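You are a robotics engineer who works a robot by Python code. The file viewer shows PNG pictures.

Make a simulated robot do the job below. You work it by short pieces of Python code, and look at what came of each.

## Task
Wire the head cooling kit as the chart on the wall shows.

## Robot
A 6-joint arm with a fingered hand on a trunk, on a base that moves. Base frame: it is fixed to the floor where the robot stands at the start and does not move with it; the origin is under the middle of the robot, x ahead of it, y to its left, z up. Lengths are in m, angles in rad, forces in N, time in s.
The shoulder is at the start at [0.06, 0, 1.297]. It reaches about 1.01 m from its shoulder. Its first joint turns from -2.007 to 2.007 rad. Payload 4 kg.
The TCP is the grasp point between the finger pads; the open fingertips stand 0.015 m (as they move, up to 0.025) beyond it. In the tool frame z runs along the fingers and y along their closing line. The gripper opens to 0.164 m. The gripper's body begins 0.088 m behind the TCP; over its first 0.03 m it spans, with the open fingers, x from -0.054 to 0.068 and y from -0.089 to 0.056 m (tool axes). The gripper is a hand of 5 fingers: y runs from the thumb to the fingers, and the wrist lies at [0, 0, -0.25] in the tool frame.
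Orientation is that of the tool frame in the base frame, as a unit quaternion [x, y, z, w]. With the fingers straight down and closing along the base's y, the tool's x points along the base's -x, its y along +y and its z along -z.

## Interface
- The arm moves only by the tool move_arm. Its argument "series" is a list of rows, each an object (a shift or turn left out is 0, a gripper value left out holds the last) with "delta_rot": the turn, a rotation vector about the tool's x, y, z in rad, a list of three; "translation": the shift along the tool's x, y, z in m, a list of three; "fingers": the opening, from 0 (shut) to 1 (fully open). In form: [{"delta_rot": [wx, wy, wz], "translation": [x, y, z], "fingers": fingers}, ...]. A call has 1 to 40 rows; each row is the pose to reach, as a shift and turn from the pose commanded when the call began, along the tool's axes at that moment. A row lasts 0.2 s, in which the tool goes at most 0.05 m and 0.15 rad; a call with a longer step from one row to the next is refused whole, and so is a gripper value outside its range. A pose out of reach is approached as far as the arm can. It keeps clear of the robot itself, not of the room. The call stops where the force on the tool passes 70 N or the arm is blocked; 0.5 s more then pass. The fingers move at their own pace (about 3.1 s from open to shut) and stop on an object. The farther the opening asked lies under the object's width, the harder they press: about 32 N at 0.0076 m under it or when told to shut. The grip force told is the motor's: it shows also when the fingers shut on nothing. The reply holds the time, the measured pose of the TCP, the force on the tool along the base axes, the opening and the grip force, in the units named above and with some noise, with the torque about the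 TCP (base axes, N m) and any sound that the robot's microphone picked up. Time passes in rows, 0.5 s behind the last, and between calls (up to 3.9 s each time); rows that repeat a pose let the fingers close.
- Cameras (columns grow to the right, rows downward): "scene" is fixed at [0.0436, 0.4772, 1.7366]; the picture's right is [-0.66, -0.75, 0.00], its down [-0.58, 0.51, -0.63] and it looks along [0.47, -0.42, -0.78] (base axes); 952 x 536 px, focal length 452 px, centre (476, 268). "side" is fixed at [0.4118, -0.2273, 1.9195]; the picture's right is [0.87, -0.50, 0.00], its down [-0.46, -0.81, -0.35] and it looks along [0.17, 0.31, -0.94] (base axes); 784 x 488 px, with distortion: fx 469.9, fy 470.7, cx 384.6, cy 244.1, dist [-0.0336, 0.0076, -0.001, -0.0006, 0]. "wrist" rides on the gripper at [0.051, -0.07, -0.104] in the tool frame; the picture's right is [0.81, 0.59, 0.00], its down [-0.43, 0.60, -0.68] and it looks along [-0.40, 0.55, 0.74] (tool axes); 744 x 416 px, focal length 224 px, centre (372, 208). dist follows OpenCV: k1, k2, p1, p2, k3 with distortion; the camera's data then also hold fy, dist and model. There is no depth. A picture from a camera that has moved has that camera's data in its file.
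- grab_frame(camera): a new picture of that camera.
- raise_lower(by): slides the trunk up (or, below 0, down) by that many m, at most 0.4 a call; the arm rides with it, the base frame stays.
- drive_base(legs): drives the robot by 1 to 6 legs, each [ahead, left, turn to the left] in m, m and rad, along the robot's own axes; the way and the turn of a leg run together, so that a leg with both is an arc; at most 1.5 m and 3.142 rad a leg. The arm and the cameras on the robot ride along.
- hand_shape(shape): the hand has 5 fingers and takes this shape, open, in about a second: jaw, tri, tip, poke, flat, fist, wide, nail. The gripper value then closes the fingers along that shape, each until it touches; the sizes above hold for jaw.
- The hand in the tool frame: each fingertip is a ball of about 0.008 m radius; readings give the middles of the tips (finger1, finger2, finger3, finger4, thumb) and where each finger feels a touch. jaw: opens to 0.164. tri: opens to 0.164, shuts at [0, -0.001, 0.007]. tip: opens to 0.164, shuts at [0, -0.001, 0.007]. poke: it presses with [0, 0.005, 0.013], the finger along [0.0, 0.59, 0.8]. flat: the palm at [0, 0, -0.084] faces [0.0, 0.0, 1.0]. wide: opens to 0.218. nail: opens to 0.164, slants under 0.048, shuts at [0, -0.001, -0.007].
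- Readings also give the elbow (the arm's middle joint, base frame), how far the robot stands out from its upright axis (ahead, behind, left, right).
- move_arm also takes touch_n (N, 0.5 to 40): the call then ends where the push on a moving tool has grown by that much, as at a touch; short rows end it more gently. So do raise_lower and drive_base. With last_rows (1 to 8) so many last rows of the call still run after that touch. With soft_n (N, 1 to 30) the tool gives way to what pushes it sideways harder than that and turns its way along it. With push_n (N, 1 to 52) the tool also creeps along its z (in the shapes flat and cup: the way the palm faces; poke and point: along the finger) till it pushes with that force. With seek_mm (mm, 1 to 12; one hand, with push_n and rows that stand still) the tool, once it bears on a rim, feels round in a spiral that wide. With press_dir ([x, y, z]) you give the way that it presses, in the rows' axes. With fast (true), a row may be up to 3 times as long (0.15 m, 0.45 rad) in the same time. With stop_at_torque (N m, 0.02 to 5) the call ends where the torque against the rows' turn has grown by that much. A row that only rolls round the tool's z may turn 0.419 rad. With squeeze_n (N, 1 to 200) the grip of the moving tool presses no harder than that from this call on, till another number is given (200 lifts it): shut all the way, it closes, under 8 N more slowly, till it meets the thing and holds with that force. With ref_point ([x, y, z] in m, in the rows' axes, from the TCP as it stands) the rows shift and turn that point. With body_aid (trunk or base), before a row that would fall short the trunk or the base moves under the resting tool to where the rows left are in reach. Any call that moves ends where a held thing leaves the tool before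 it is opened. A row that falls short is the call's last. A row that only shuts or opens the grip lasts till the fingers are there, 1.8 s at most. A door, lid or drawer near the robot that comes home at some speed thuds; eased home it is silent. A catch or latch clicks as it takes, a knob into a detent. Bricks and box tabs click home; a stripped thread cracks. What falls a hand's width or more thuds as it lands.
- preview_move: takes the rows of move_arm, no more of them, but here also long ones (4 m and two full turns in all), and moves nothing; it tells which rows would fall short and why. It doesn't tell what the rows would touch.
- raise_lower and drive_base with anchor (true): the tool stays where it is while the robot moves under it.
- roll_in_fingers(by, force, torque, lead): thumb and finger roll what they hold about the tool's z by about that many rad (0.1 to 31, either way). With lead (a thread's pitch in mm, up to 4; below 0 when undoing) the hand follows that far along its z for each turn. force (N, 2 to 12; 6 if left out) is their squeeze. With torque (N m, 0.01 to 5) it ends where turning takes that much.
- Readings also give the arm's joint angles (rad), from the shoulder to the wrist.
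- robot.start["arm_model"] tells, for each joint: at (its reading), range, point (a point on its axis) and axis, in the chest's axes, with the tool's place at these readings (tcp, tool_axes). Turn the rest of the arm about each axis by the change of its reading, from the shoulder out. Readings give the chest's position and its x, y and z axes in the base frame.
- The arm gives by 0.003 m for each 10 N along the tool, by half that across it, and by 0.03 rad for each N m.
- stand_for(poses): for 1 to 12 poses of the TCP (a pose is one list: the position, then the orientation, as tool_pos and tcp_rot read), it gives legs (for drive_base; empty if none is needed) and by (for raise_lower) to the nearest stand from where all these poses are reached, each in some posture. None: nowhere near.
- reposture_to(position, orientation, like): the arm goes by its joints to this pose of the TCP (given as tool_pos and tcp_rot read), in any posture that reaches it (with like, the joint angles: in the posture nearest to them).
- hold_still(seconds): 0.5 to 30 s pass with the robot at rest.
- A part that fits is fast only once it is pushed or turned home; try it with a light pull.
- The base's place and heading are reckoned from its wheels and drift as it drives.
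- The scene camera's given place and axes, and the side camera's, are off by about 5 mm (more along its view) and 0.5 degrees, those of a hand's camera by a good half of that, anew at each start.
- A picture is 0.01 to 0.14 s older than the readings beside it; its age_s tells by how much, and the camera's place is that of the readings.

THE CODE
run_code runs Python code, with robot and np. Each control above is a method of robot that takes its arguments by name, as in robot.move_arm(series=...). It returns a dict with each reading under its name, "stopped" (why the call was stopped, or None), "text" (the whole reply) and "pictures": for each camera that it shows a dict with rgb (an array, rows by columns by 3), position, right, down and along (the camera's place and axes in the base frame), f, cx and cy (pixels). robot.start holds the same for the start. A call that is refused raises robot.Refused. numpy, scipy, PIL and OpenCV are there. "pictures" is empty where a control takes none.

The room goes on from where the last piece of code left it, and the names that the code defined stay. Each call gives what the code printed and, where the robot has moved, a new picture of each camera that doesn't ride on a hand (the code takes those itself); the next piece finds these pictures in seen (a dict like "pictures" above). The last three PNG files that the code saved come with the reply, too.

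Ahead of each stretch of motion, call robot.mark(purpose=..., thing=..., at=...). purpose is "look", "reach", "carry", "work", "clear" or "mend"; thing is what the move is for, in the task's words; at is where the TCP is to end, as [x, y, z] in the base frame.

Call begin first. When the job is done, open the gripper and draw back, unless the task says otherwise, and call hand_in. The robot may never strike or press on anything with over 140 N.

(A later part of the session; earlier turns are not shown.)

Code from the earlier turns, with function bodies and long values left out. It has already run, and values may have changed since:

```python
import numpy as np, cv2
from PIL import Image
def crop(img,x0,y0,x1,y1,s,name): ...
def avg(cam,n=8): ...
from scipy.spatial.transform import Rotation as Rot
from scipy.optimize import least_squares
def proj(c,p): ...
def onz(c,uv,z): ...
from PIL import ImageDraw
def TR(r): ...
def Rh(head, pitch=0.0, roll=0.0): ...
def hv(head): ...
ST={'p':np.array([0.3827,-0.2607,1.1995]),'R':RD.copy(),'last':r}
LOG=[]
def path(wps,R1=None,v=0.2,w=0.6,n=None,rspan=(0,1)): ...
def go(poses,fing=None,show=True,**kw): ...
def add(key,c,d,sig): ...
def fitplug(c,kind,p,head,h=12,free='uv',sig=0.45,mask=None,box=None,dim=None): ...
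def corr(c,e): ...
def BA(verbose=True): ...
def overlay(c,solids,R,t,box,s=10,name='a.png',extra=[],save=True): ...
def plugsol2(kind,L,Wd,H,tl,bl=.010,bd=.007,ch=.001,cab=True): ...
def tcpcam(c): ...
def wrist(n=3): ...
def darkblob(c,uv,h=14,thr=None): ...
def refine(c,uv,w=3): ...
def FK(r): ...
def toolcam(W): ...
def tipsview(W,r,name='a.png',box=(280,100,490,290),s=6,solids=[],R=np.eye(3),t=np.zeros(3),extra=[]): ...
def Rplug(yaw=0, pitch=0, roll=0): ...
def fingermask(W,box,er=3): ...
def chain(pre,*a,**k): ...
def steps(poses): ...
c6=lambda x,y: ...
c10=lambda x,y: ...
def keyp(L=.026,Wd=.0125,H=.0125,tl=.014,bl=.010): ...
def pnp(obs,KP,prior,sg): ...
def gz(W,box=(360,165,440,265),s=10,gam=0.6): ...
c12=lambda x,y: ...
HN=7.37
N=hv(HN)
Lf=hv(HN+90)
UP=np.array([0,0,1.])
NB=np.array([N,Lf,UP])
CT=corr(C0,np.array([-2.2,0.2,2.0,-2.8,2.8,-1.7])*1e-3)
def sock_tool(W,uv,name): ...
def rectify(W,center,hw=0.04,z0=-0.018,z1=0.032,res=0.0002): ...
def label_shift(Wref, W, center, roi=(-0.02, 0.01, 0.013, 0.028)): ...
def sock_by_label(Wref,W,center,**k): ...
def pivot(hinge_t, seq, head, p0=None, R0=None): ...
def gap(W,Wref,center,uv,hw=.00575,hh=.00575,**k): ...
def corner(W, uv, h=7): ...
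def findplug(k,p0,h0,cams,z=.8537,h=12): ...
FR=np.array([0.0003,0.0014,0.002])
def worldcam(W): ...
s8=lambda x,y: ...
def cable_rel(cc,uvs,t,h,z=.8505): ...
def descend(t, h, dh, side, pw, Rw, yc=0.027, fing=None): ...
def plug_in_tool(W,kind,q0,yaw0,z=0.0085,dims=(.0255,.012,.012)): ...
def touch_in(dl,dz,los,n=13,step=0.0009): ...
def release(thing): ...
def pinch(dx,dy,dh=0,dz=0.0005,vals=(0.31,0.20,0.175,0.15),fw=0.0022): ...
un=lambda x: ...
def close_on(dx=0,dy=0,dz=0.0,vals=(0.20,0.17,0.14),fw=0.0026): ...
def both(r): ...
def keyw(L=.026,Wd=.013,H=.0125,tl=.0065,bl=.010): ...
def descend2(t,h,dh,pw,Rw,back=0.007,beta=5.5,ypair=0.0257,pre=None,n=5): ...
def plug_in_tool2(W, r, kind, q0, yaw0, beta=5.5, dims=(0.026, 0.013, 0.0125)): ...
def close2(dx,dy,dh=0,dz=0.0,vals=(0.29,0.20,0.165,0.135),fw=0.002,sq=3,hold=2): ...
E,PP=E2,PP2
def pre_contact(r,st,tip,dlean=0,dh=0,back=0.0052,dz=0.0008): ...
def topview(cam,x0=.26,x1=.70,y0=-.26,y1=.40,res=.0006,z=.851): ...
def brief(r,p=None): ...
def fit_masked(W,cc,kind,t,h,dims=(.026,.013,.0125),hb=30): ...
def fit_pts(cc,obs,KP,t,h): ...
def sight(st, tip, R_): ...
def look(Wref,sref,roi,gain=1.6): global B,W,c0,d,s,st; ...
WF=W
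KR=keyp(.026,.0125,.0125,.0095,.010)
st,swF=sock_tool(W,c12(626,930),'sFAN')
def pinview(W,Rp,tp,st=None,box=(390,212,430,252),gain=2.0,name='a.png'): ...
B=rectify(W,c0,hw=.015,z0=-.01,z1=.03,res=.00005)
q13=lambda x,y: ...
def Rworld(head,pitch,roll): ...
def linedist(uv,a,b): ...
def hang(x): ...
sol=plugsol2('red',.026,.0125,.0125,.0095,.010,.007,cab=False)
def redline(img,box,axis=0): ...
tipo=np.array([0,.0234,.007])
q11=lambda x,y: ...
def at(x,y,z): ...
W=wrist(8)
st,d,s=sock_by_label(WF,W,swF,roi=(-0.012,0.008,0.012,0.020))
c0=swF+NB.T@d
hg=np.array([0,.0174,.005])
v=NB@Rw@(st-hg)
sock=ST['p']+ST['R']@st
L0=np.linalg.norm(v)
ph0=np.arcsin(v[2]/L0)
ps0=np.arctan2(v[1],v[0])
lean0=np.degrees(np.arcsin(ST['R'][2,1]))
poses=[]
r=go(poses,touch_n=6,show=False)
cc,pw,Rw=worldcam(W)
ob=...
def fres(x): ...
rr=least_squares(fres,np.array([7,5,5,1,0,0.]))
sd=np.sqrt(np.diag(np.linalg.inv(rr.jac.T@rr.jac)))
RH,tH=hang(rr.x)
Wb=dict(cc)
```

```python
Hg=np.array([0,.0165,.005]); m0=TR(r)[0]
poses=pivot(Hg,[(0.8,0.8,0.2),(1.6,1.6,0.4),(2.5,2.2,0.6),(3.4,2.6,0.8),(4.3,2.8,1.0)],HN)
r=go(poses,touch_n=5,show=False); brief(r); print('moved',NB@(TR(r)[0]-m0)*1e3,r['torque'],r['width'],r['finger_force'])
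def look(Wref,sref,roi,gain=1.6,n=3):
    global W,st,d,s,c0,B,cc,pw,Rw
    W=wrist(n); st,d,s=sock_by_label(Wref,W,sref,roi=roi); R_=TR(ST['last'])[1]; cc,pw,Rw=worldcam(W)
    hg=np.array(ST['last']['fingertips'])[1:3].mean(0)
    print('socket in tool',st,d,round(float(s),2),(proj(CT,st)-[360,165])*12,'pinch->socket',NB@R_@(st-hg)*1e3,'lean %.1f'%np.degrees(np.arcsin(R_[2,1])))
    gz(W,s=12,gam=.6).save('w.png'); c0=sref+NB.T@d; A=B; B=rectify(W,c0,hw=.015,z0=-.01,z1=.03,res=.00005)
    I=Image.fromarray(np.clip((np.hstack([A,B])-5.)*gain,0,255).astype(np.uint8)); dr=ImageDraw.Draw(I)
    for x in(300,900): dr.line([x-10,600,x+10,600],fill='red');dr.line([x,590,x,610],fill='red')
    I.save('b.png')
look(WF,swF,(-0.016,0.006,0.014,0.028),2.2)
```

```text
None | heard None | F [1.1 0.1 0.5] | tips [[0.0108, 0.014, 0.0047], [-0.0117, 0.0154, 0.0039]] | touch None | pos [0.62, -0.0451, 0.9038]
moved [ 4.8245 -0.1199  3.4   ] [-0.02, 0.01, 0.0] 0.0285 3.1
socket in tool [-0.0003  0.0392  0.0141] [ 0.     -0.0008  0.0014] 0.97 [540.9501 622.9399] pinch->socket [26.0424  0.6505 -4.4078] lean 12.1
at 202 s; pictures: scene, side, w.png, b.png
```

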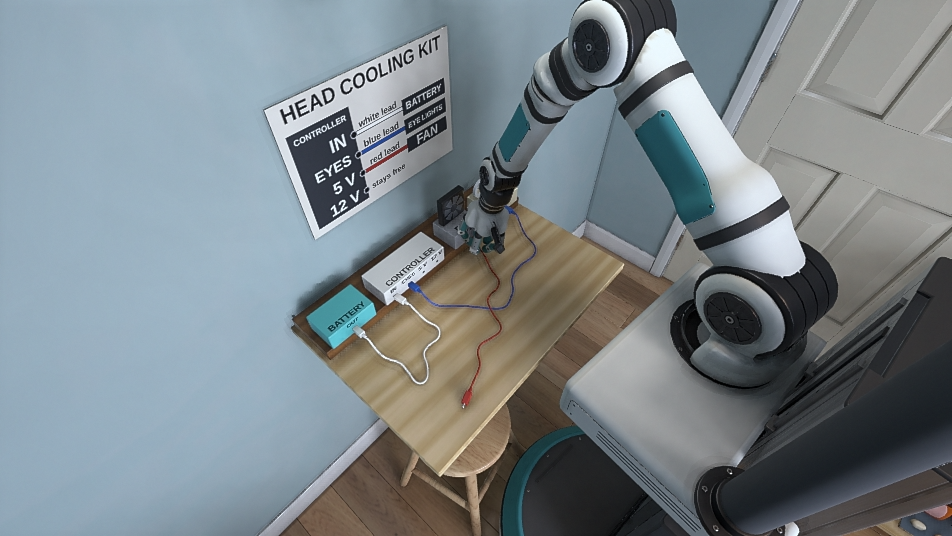

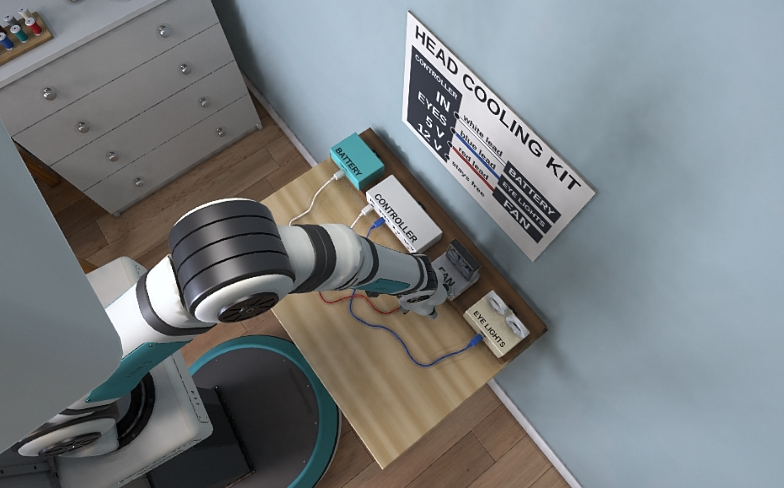

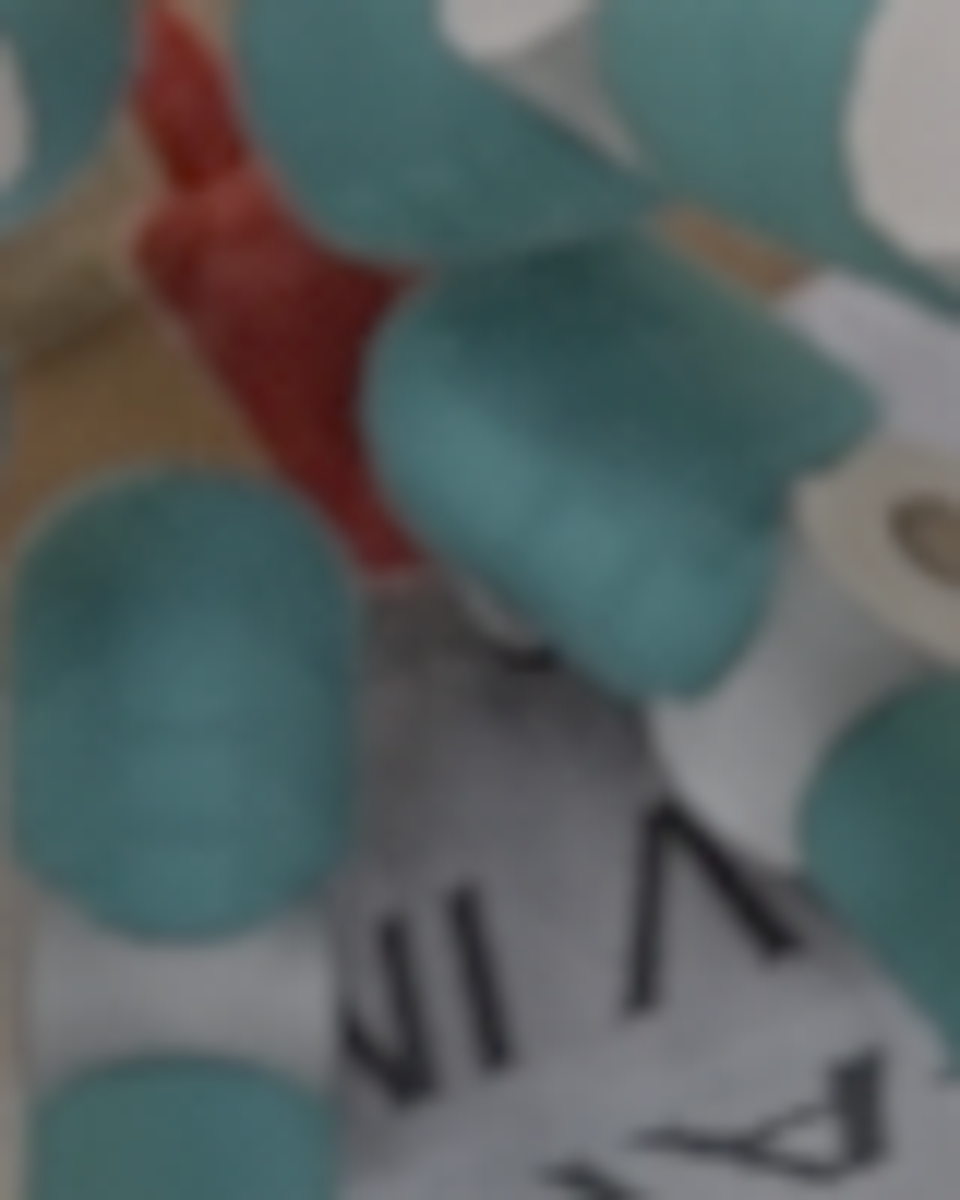

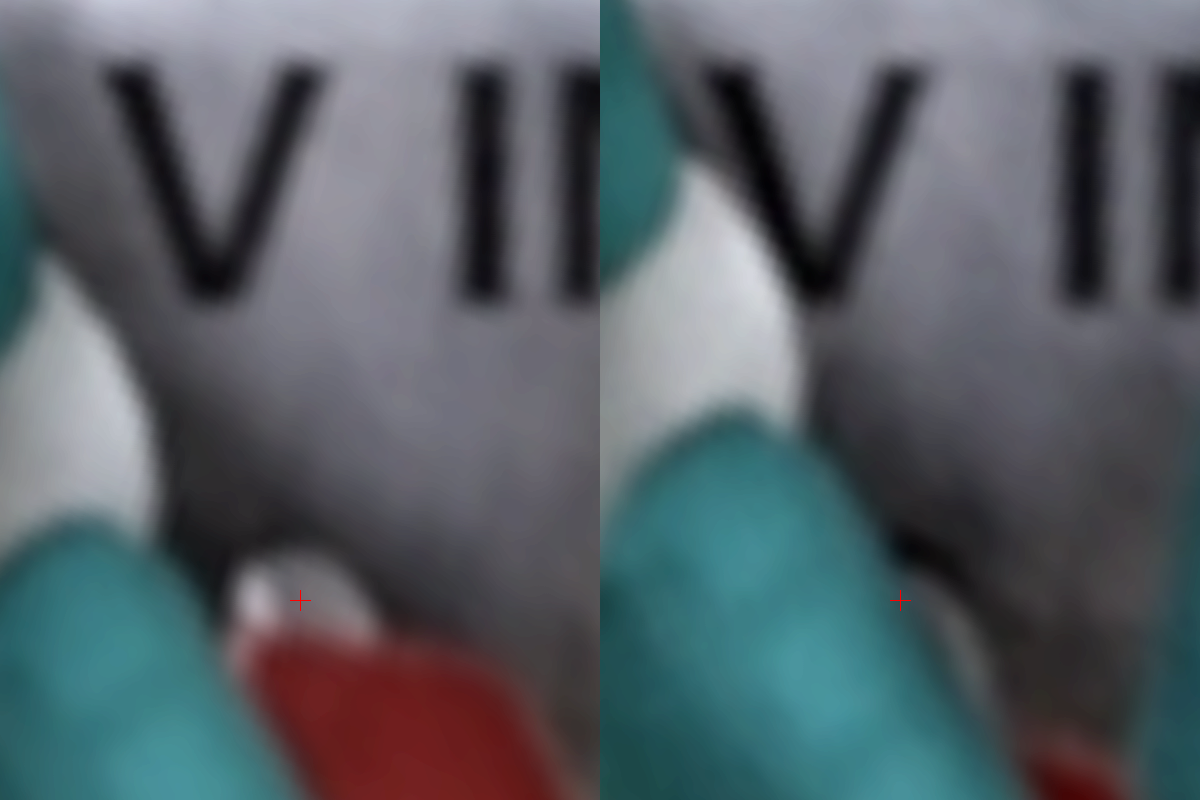

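```python
W=wrist(10); cc,pw,Rw=worldcam(W); box=(355,150,425,240)
st,d,s=sock_by_label(WF,W,swF,roi=(-0.016,0.004,0.014,0.028)); print(st,d,s); c0=swF+NB.T@d
RH,tH=hang(np.array([4,30,8,0.2,0,0]))
Wb=dict(cc); Wb['rgb']=(255*(W['rgb']/255.)**.6).astype(np.uint8); overlay(Wb,sol,RH,tH,box,13,name='a.png')
Image.fromarray(Wb['rgb']).crop(box).resize((70*13,90*13),Image.BICUBIC).save('w.png')
```

```text
[-0.0003  0.0393  0.0141] [ 0.     -0.0008  0.0014] 0.9778108
at 202 s; pictures: a.png, w.png
```

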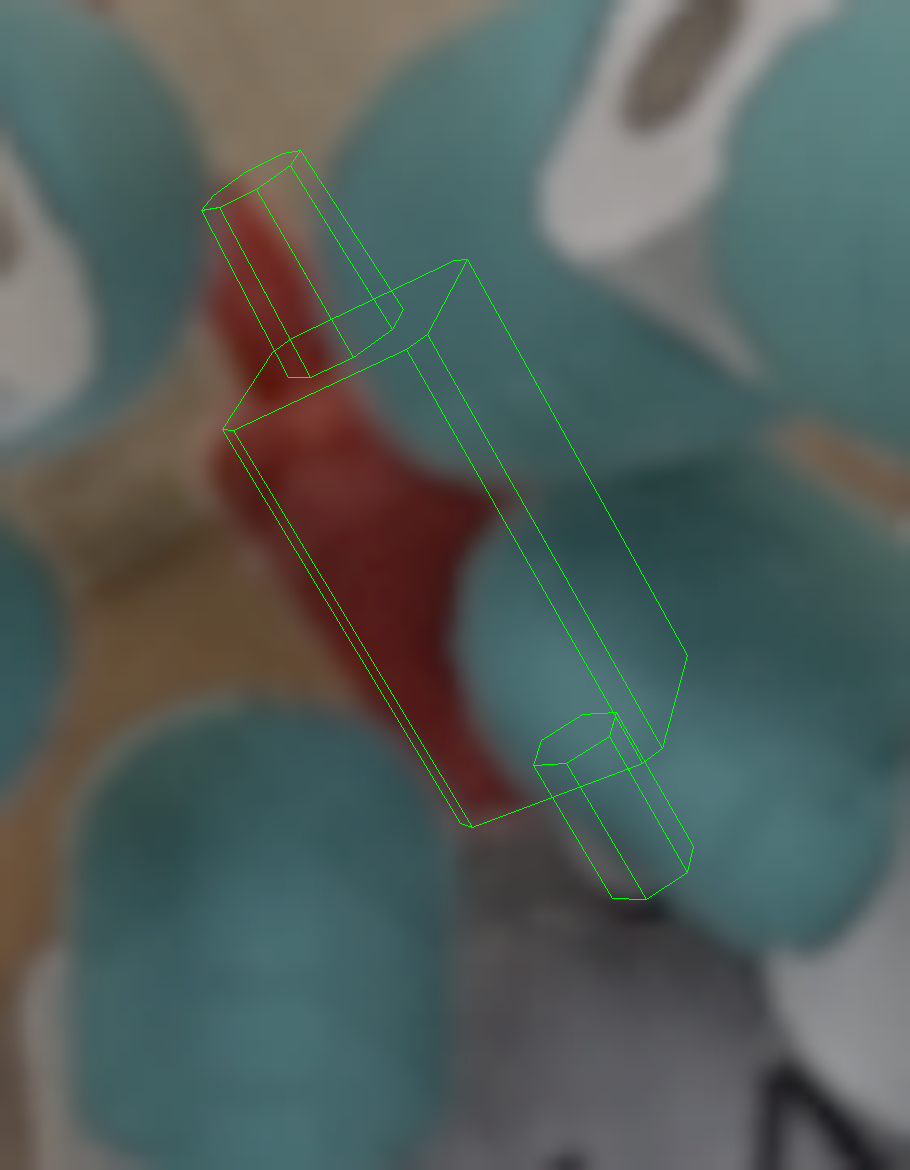

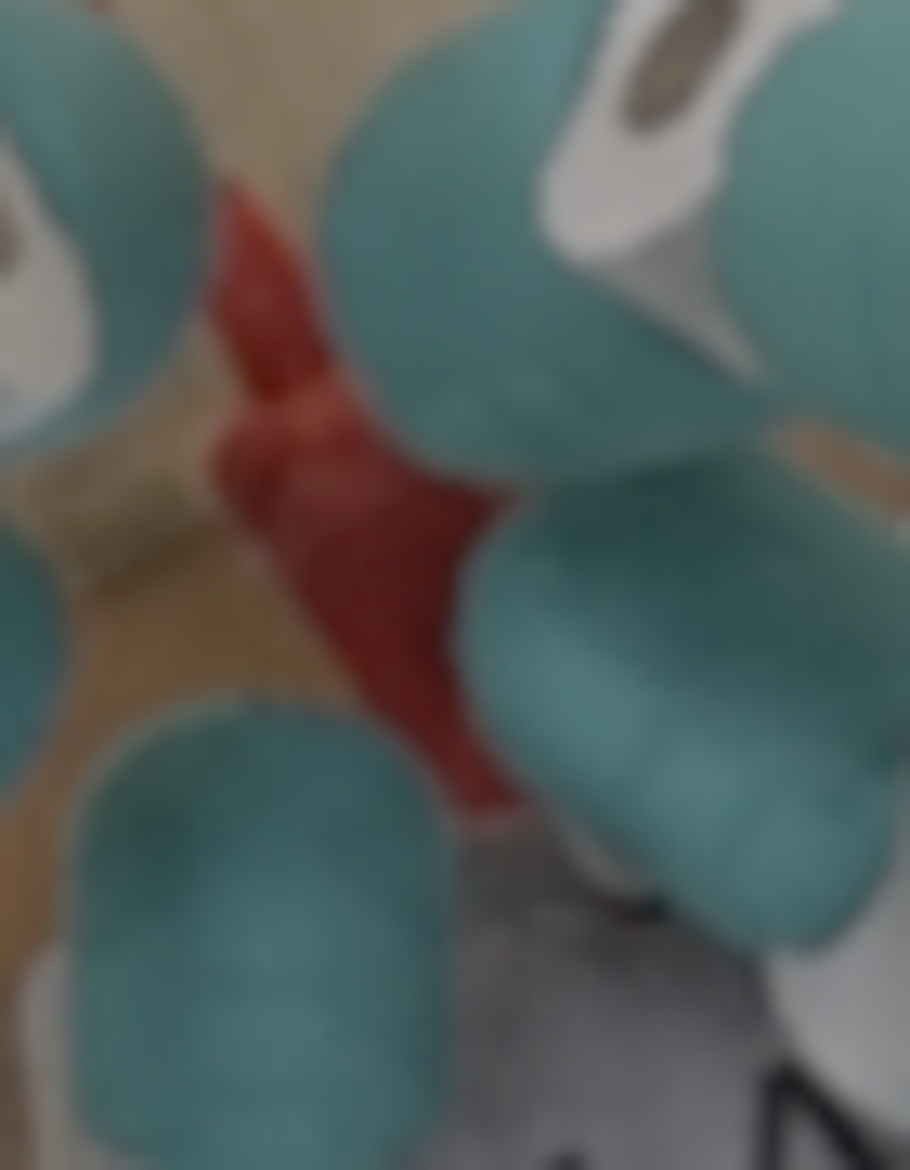

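```python
def fres2(x):
    R,t=hang(x); P=lambda k:proj(cc,R@KR[k]+t)
    return np.r_[(P('rtf')-q13(215,462))/.5,linedist(q13(485,818),P('ftf'),P('ftn'))/.5,linedist(q13(365,700),P('rtf'),P('ftf'))/.5,(x[3]-.3)/.7,x[4]/.4,x[5]/.4,(x[2]-8)/4,(x[1]-29)/4]
rr=least_squares(fres2,np.array([5,28,8,.3,0,0.])); print(rr.x,np.round(rr.fun,1)); RH,tH=hang(rr.x)
off=ST['p']-pw; print(off)
Rn=Rh(10,18); pin=tH-0.007*RH[:,0]; print('pin rel',NB@(pin-c0)*1e3)
Tn=pin-0.0012*N-0.0005*UP+0.0008*Lf-Rn@tipo+off
robot.mark(purpose='mend',thing='red plug hanging in the FAN socket',at=Tn.tolist())
R0=ST['R']; rv=Rot.from_matrix(R0.T@Rn).as_rotvec(); a0=ST['p']+R0@tipo; a1=Tn+Rn@tipo; dv=NB@(a1-a0); print(dv*1e3)
poses=[]
for u,z,k in [(.3,-.08,.1),(.65,-.08,.3),(.95,0,.55),(1,.3,.8),(1,.65,1),(1,.9,1),(1,1,1)]:
    R=R0@Rot.from_rotvec(rv*k).as_matrix(); poses.append((a0+u*(dv[0]*N+dv[1]*Lf)+z*dv[2]*UP-R@tipo,R))
r=go(poses,0.26,show=False); brief(r); print(r['fingertips'],r['torque'])
W=wrist(8); im=Image.fromarray((255*(W['rgb']/255.)**.6).astype(np.uint8)).crop((350,150,440,260)).resize((90*11,110*11),Image.BICUBIC); im.save('w.png')
```

```text
[ 6.2443 28.6144  8.5354  0.3165 -0.1221  0.0346] [-0.4  0.1 -0.1  0.7  0.  -0.3  0.1  0.1 -0.1]
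[ 0.0021 -0.0009 -0.0015]
pin rel [-25.6142   0.3812 -13.9418]
[ -9.8259   1.1385 -18.3984]
None | heard None | F [ 0.8 -0.4  0.3] | tips [[0.0163, 0.0236, 0.007], [-0.0179, 0.0234, 0.0075]] | touch None | pos [0.6121, -0.046, 0.8832]
[[0.0271, -0.0097, 0.0068], [0.0163, 0.0236, 0.007], [-0.0179, 0.0234, 0.0075], [-0.0272, -0.0088, 0.0071], [-0.0002, -0.0292, 0.0073]] [-0.03, -0.03, 0.01]
at 204 s; pictures: scene, side, w.png
```

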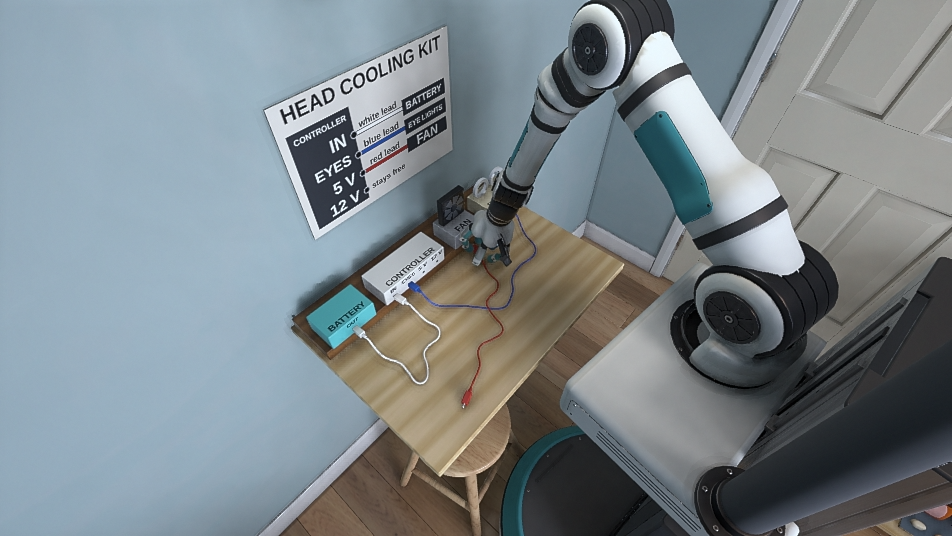

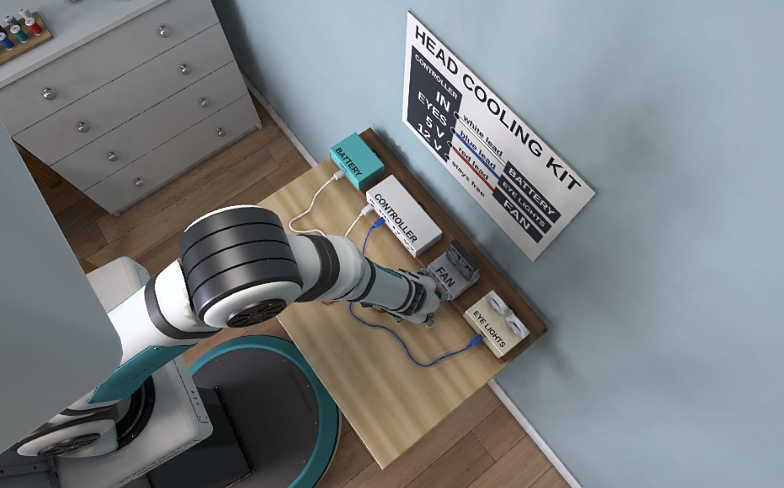

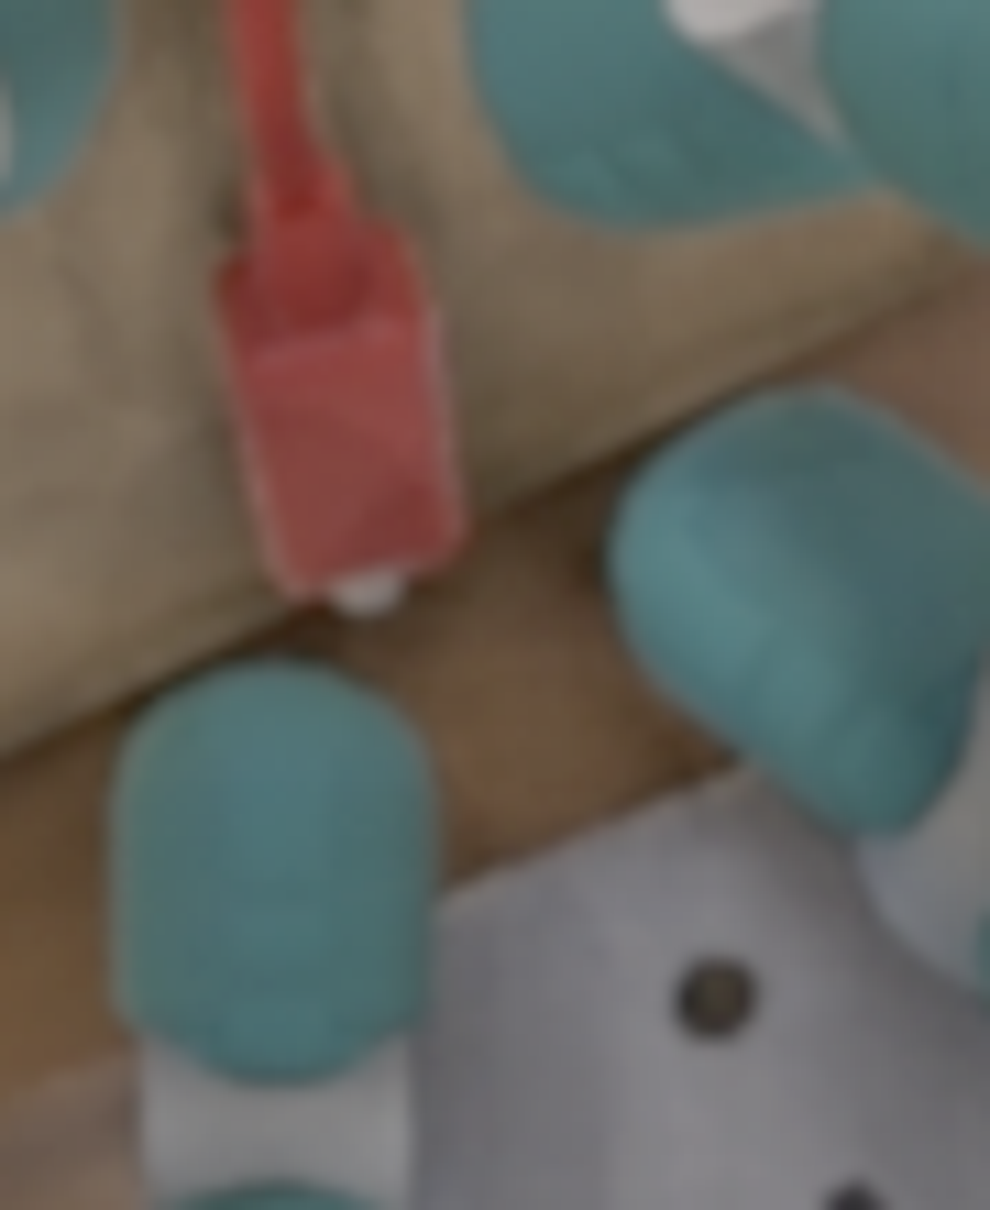

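```python
W=wrist(8); cc,pw,Rw=worldcam(W); print(pw)
p0=onz(cc,q11(345,400),.8537); print(p0,NB@(p0-PP['sFAN']))
t,h=findplug('red',p0,-8,[cc],h=26); print(NB@(t-PP['sFAN'])*1e3)
for uv in [(520,515),(150,690),(900,320)]: print('plinth foot',NB@(onz(cc,q11(*uv),.8475)-PP['sFAN'])*1e3)
topview(cc,.46,.68,-.13,.07,.0002).save('a.png')
S=corr(avg('scene',6),E['S']); crop(S['rgb'],440,205,540,315,9,'s.png')
```

```text
[ 0.612  -0.0469  0.8823]
[ 0.6426 -0.0492  0.8537] [-0.0187 -0.0079 -0.0419]
red [ 0.6427 -0.05    0.8537] head -16.331997709017294 from face 0.018580089756175755
[-18.7271  -8.668  -41.8836]
plinth foot [ 12.4254  -7.7186 -48.0836]
plinth foot [ 11.2846 -43.6966 -48.0836]
plinth foot [ 11.6374  25.7883 -48.0836]
at 204 s; pictures: b.png, a.png, s.png
```

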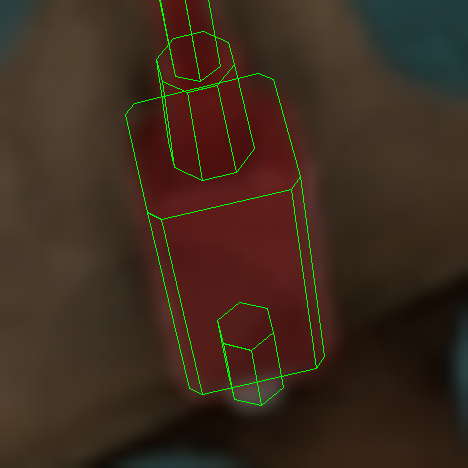

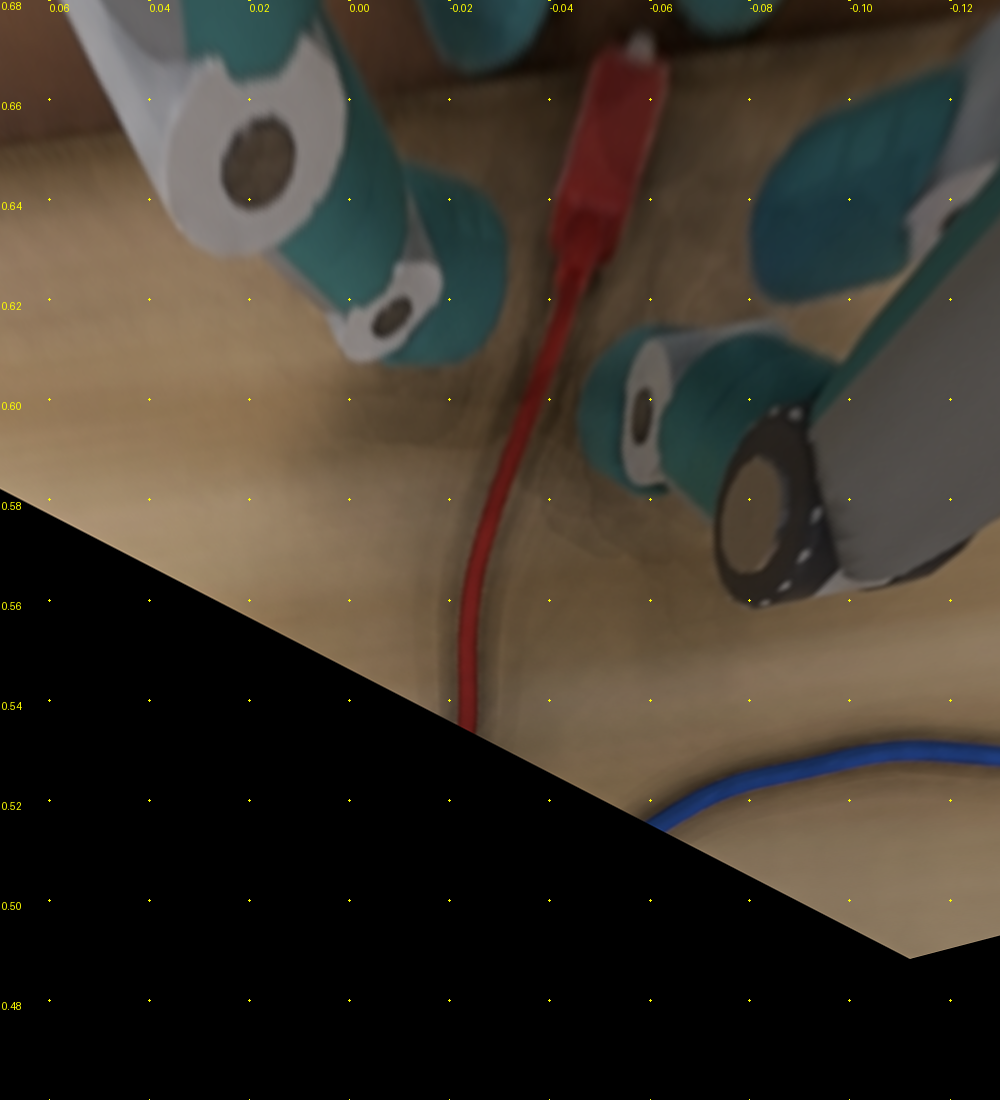

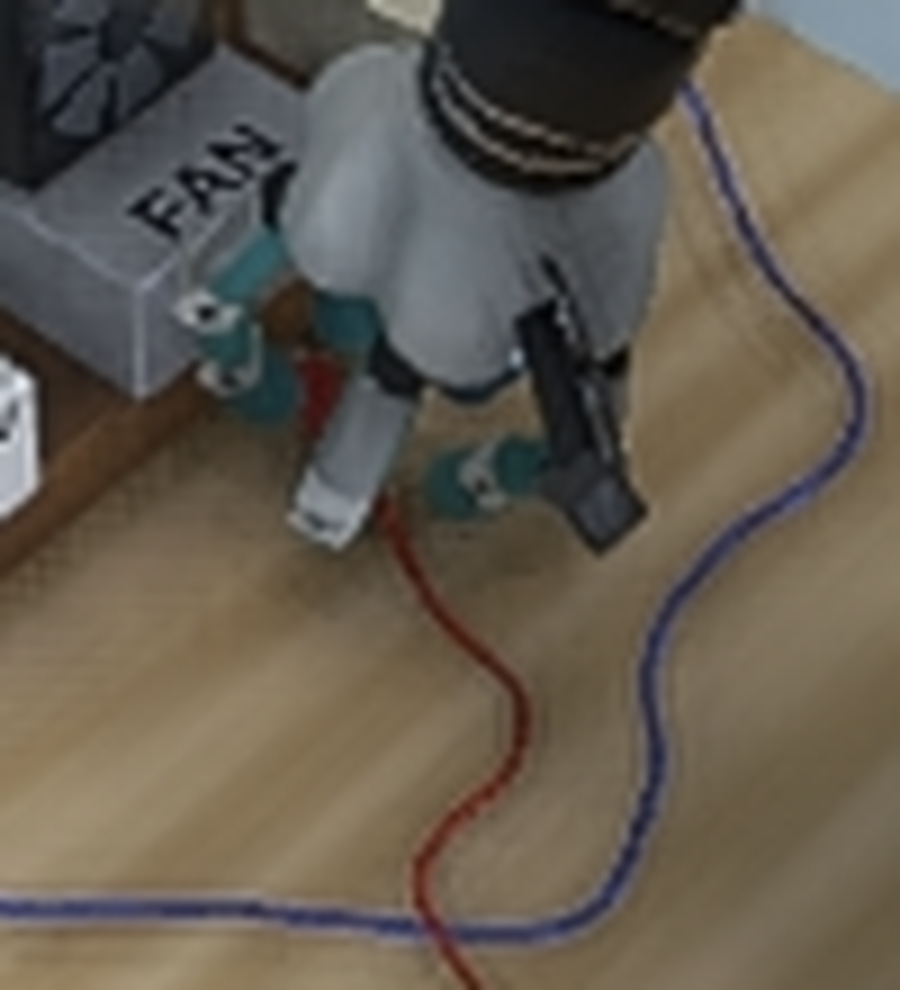

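```python
Lw=redline(W['rgb'],(300,0,400,150)); Pc=np.array([onz(cc,uv,.8497) for uv in Lw[::8]]); print(np.round(Pc[:,:2],4).tolist())
k=np.argsort(Pc[:,0]); xc=0.568; yc=np.interp(xc,Pc[k,0],Pc[k,1]); print(xc,yc)
Rn=Rh(6,14); th=np.array([0,-.0314,.007]); off=ST['p']-pw
a=np.array([xc,yc,0.8475+0.004+0.009])-Rn@th+off; print(a,a-ST['p'])
robot.mark(purpose='mend',thing='red cable: draw the plug away from the fan',at=a.tolist())
poses=path([a+0.0075*UP,a+0.004*UP],Rn,n=5,rspan=(0.2,1))+[(a+(0.003-0.001*i)*UP,Rn) for i in range(10)]
r=go(poses,0.287,touch_n=2.0,show=False); brief(r); print(r['fingertips'][4])
W=wrist(3); cc,pw,Rw=worldcam(W); print(pw+Rw@th); tipsview(W,r,name='w.png',box=(280,60,490,250))
```

```text
[[0.5348, -0.0229], [0.5369, -0.0237], [0.5398, -0.0233], [0.5426, -0.0235], [0.5457, -0.0232], [0.5487, -0.0236], [0.552, -0.0235], [0.5554, -0.0239], [0.5591, -0.024], [0.5627, -0.0246], [0.5666, -0.0252], [0.5705, -0.0262], [0.5746, -0.0274], [0.5789, -0.0287], [0.5835, -0.0302], [0.5883, -0.032], [0.5934, -0.0339], [0.599, -0.0359], [0.6049, -0.0381]]
0.568 -0.025583356422427758
[ 0.5961 -0.022   0.8739] [-0.0154  0.0243 -0.0074]
stopped in row 12: the force on the tool changed by as much as was asked; the commanded pose now lies on the row's line, as far along as the tool got | heard None | F [1.3 0.5 2.1] | tips [[0.0178, 0.0247, 0.0066], [-0.0177, 0.0255, 0.0068]] | touch None | pos [0.595, -0.0212, 0.8744]
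[0.0, -0.0317, 0.0055]
[ 0.5651 -0.022   0.8606]
at 207 s; pictures: scene, side, w.png
```

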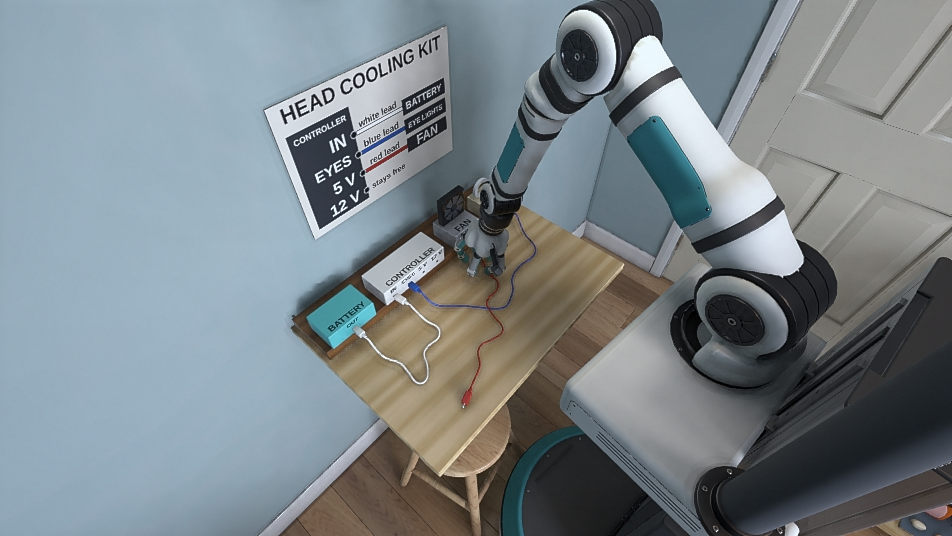

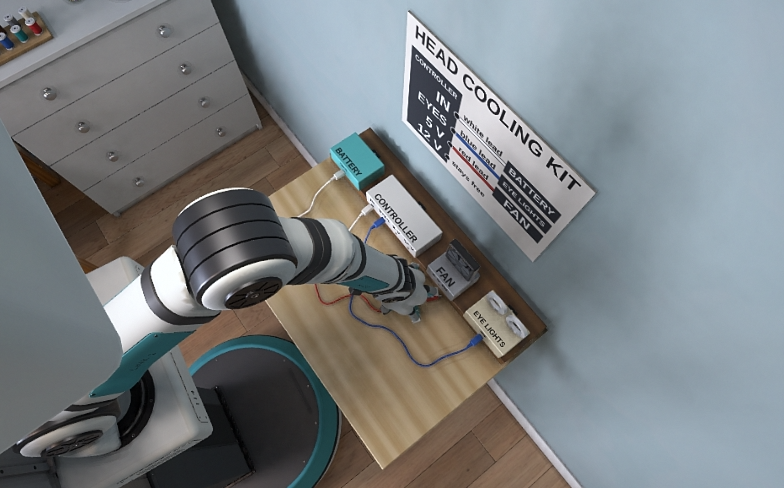

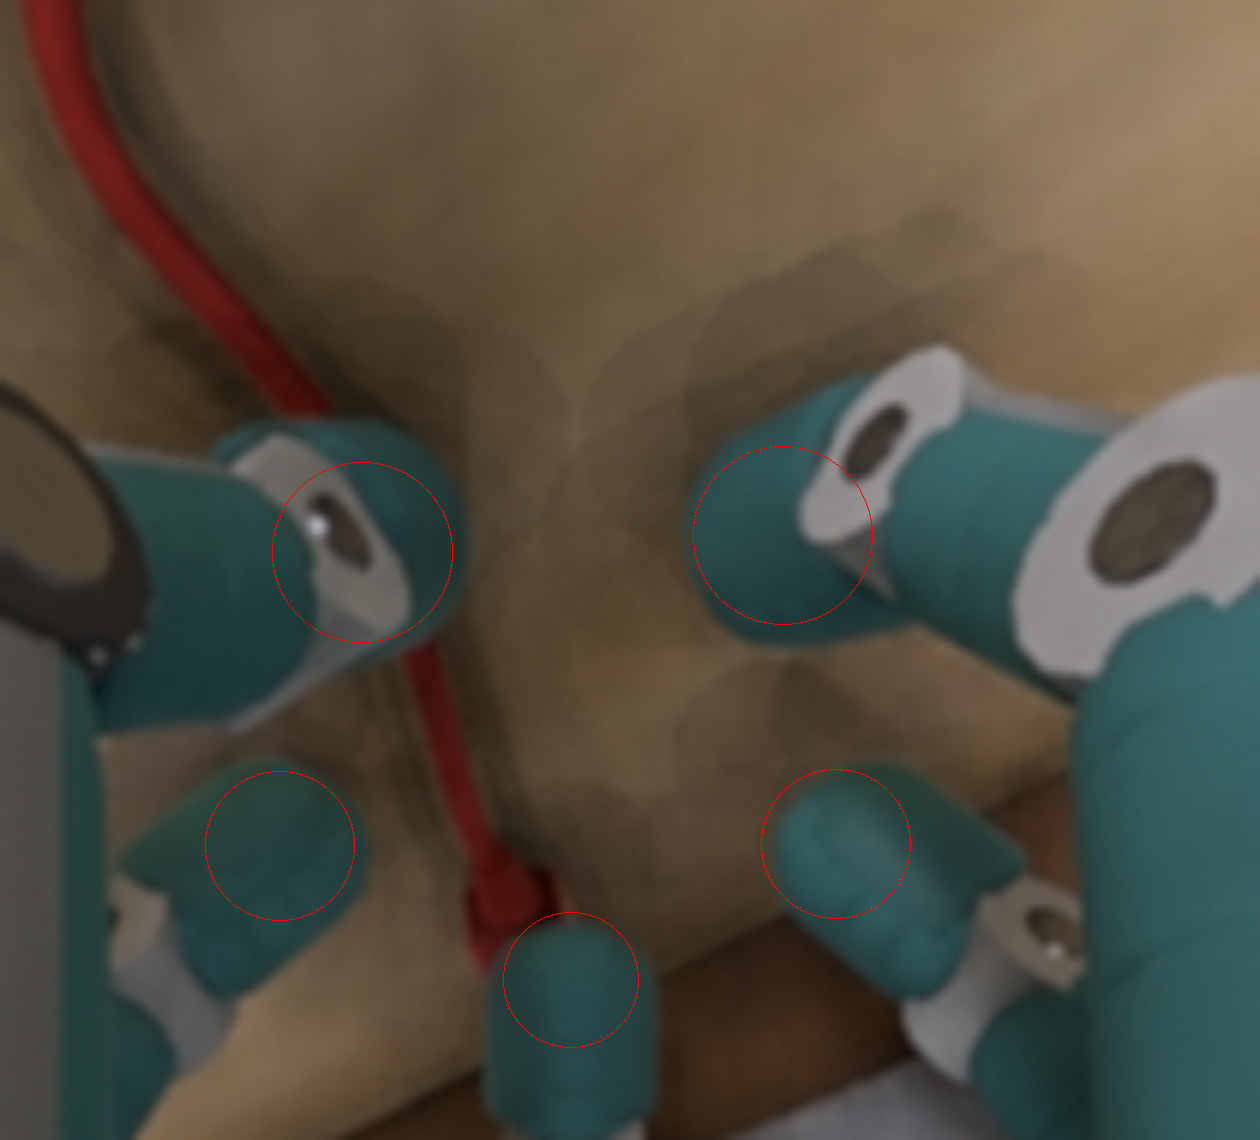

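```python
p=ST['p'].copy(); R=ST['R']; dv=0.052*hv(176)
robot.mark(purpose='mend',thing='red cable: draw the plug away from the fan',at=(p+dv).tolist())
poses=[(p-0.0006*UP+u*dv,R) for u in (0.04,0.15,0.31,0.48,0.65,0.81,0.94,1.0)]
r=go(poses,show=False); brief(r)
W=wrist(4); cc,pw,Rw=worldcam(W); tipsview(W,r,name='w.png',box=(280,60,490,250)); topview(cc,.46,.68,-.13,.07,.0002).save('a.png')
```

```text
None | heard None | F [0.1 0.5 2.8] | tips [[0.0178, 0.0247, 0.0066], [-0.0177, 0.0255, 0.0068]] | touch None | pos [0.5447, -0.0176, 0.876]
at 209 s; pictures: scene, side, w.png, a.png
```

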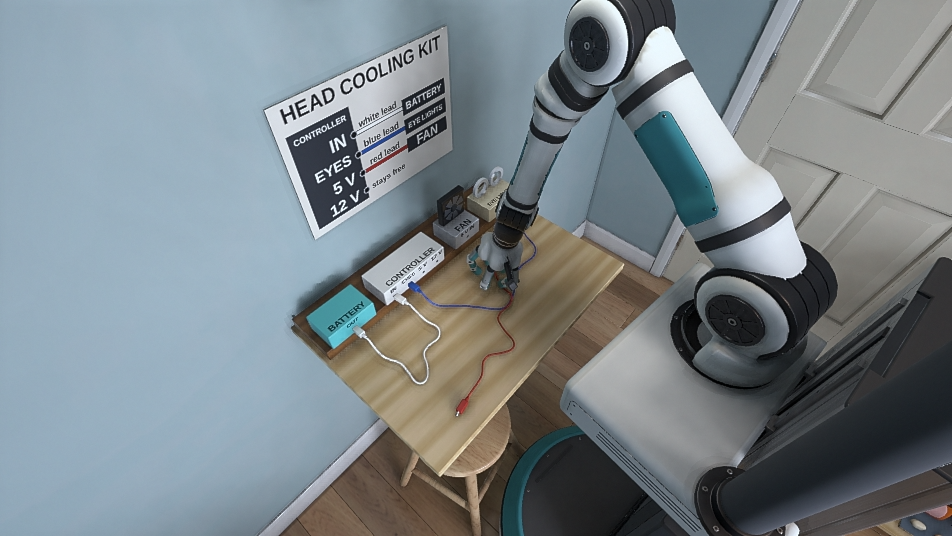

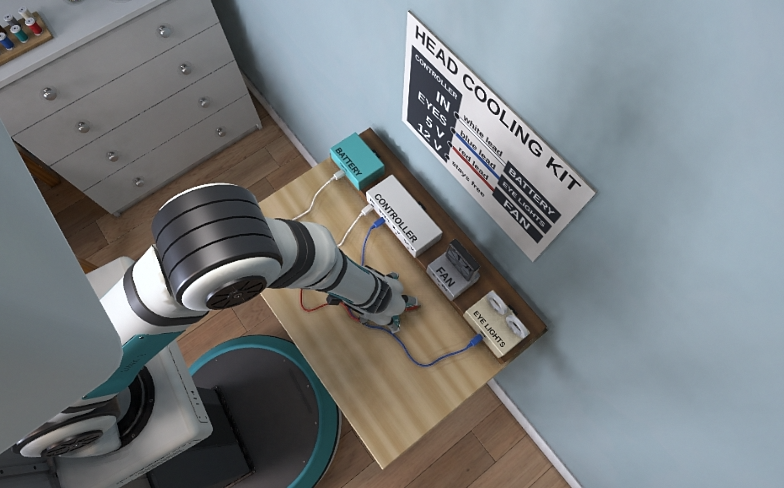

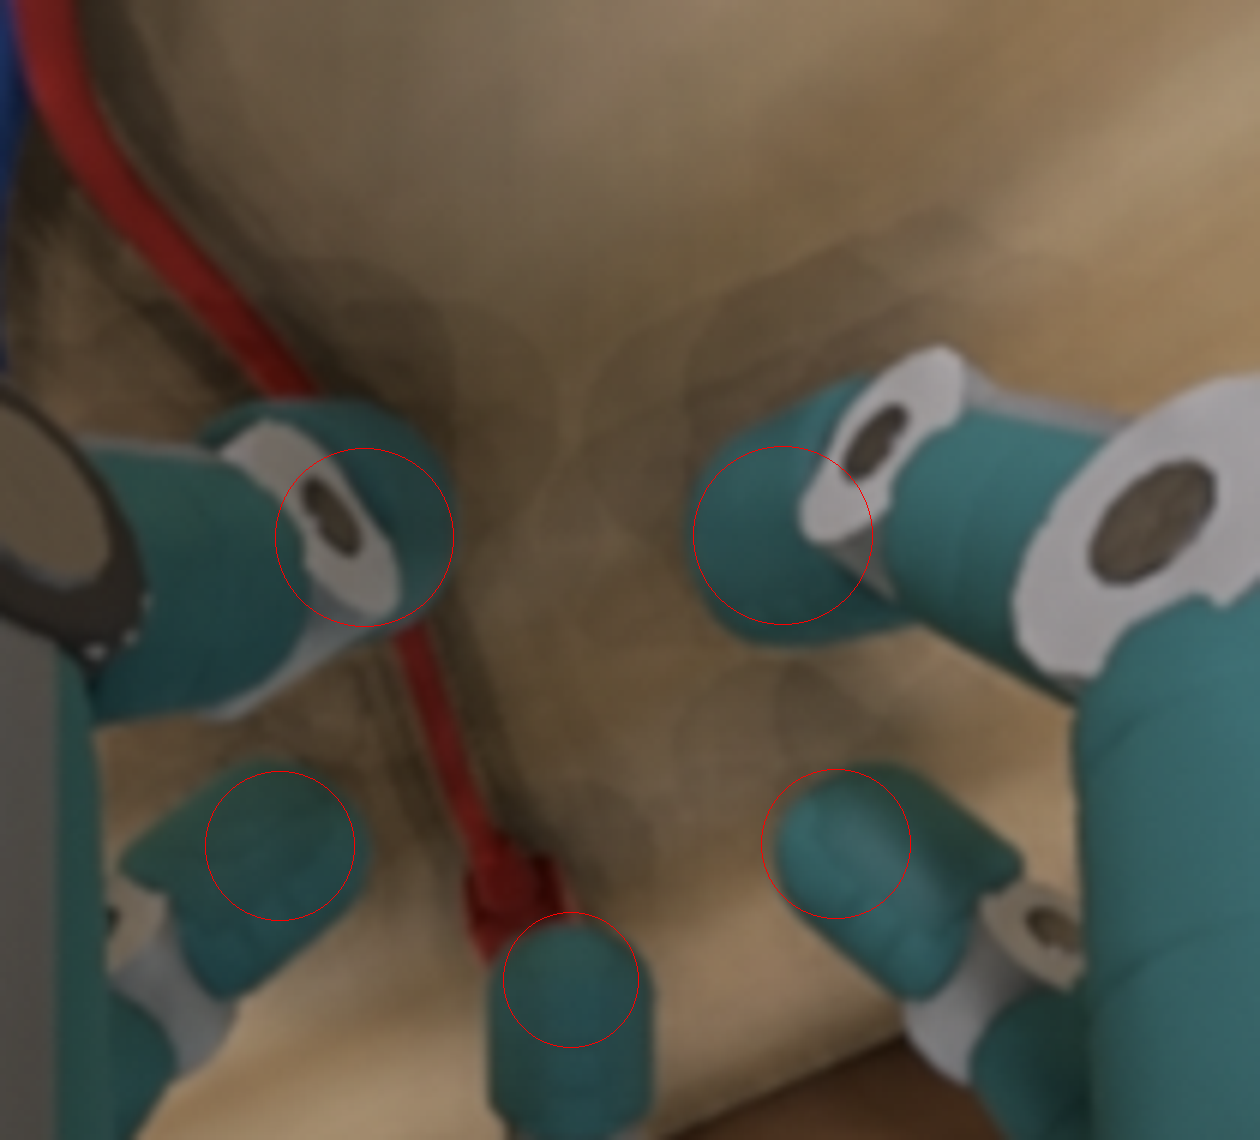

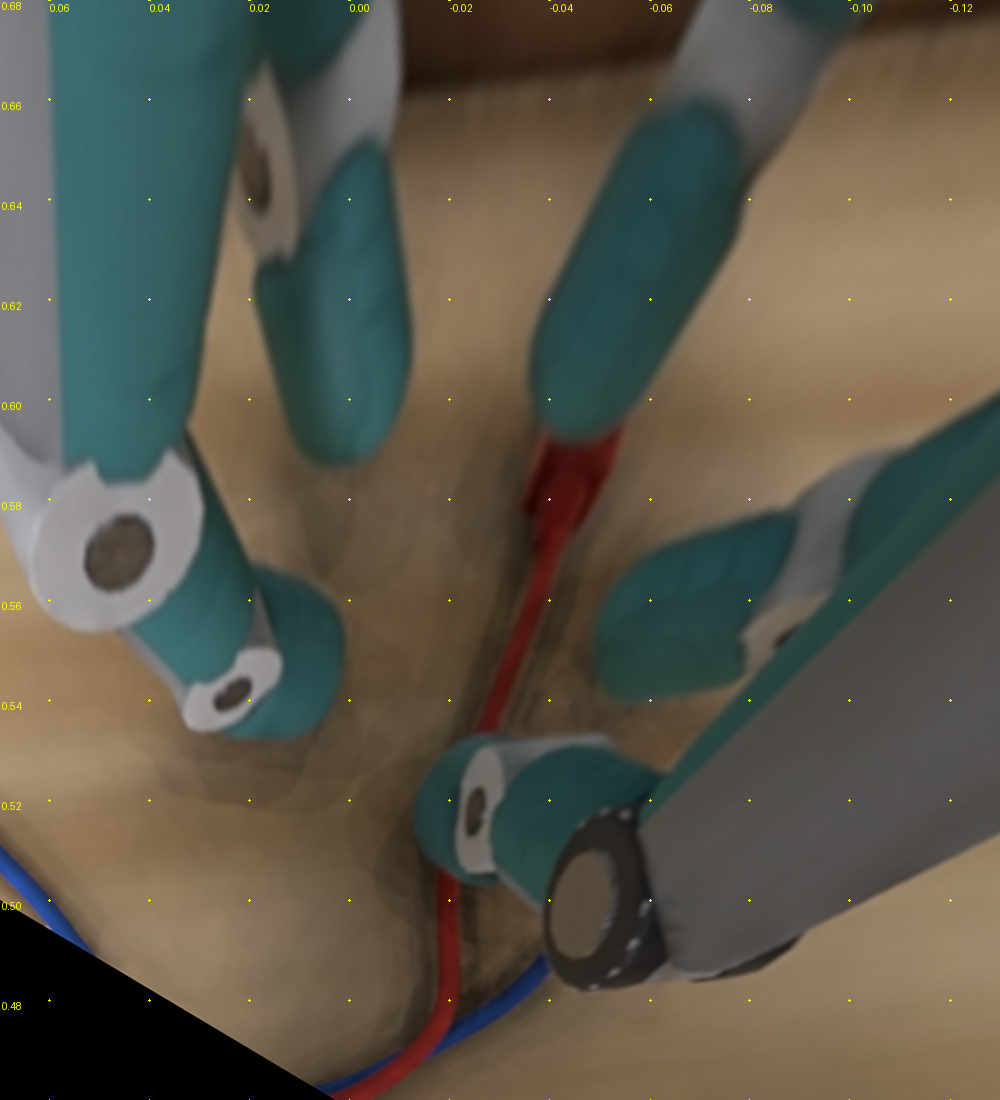

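```python
t=np.array([0.590,-0.0455,.8537]); h=-18.
Rc=Rh(h+4,-5.5); hov=t-0.029*hv(h+4)+FR; hov[2]=0.884
robot.mark(purpose='reach',thing='red plug',at=hov.tolist())
p=ST['p'].copy()
poses=chain([(p+0.004*UP,ST['R'])],[p+np.array([0.004,-0.005,0.012]),hov],Rc,n=7); print(steps(poses))
r=go(poses,show=False); brief(r)
W=wrist(6); cc,pw,Rw=worldcam(W); t,h=findplug('red',t,h,[cc],h=26); tipsview(W,r); print(pw)
```

```text
(np.float64(0.00606291591223594), np.float64(0.09263038436294584))
None | heard None | F [-0.1  0.2  0.3] | tips [[0.0178, 0.0247, 0.0066], [-0.0177, 0.0255, 0.0068]] | touch None | pos [0.5632, -0.0375, 0.8854]
red [ 0.5888 -0.0456  0.8537] head -15.83607933882348 from face 0.07145973278150497
[ 0.5629 -0.0366  0.8852]
at 212 s; pictures: scene, side, b.png, a.png
```

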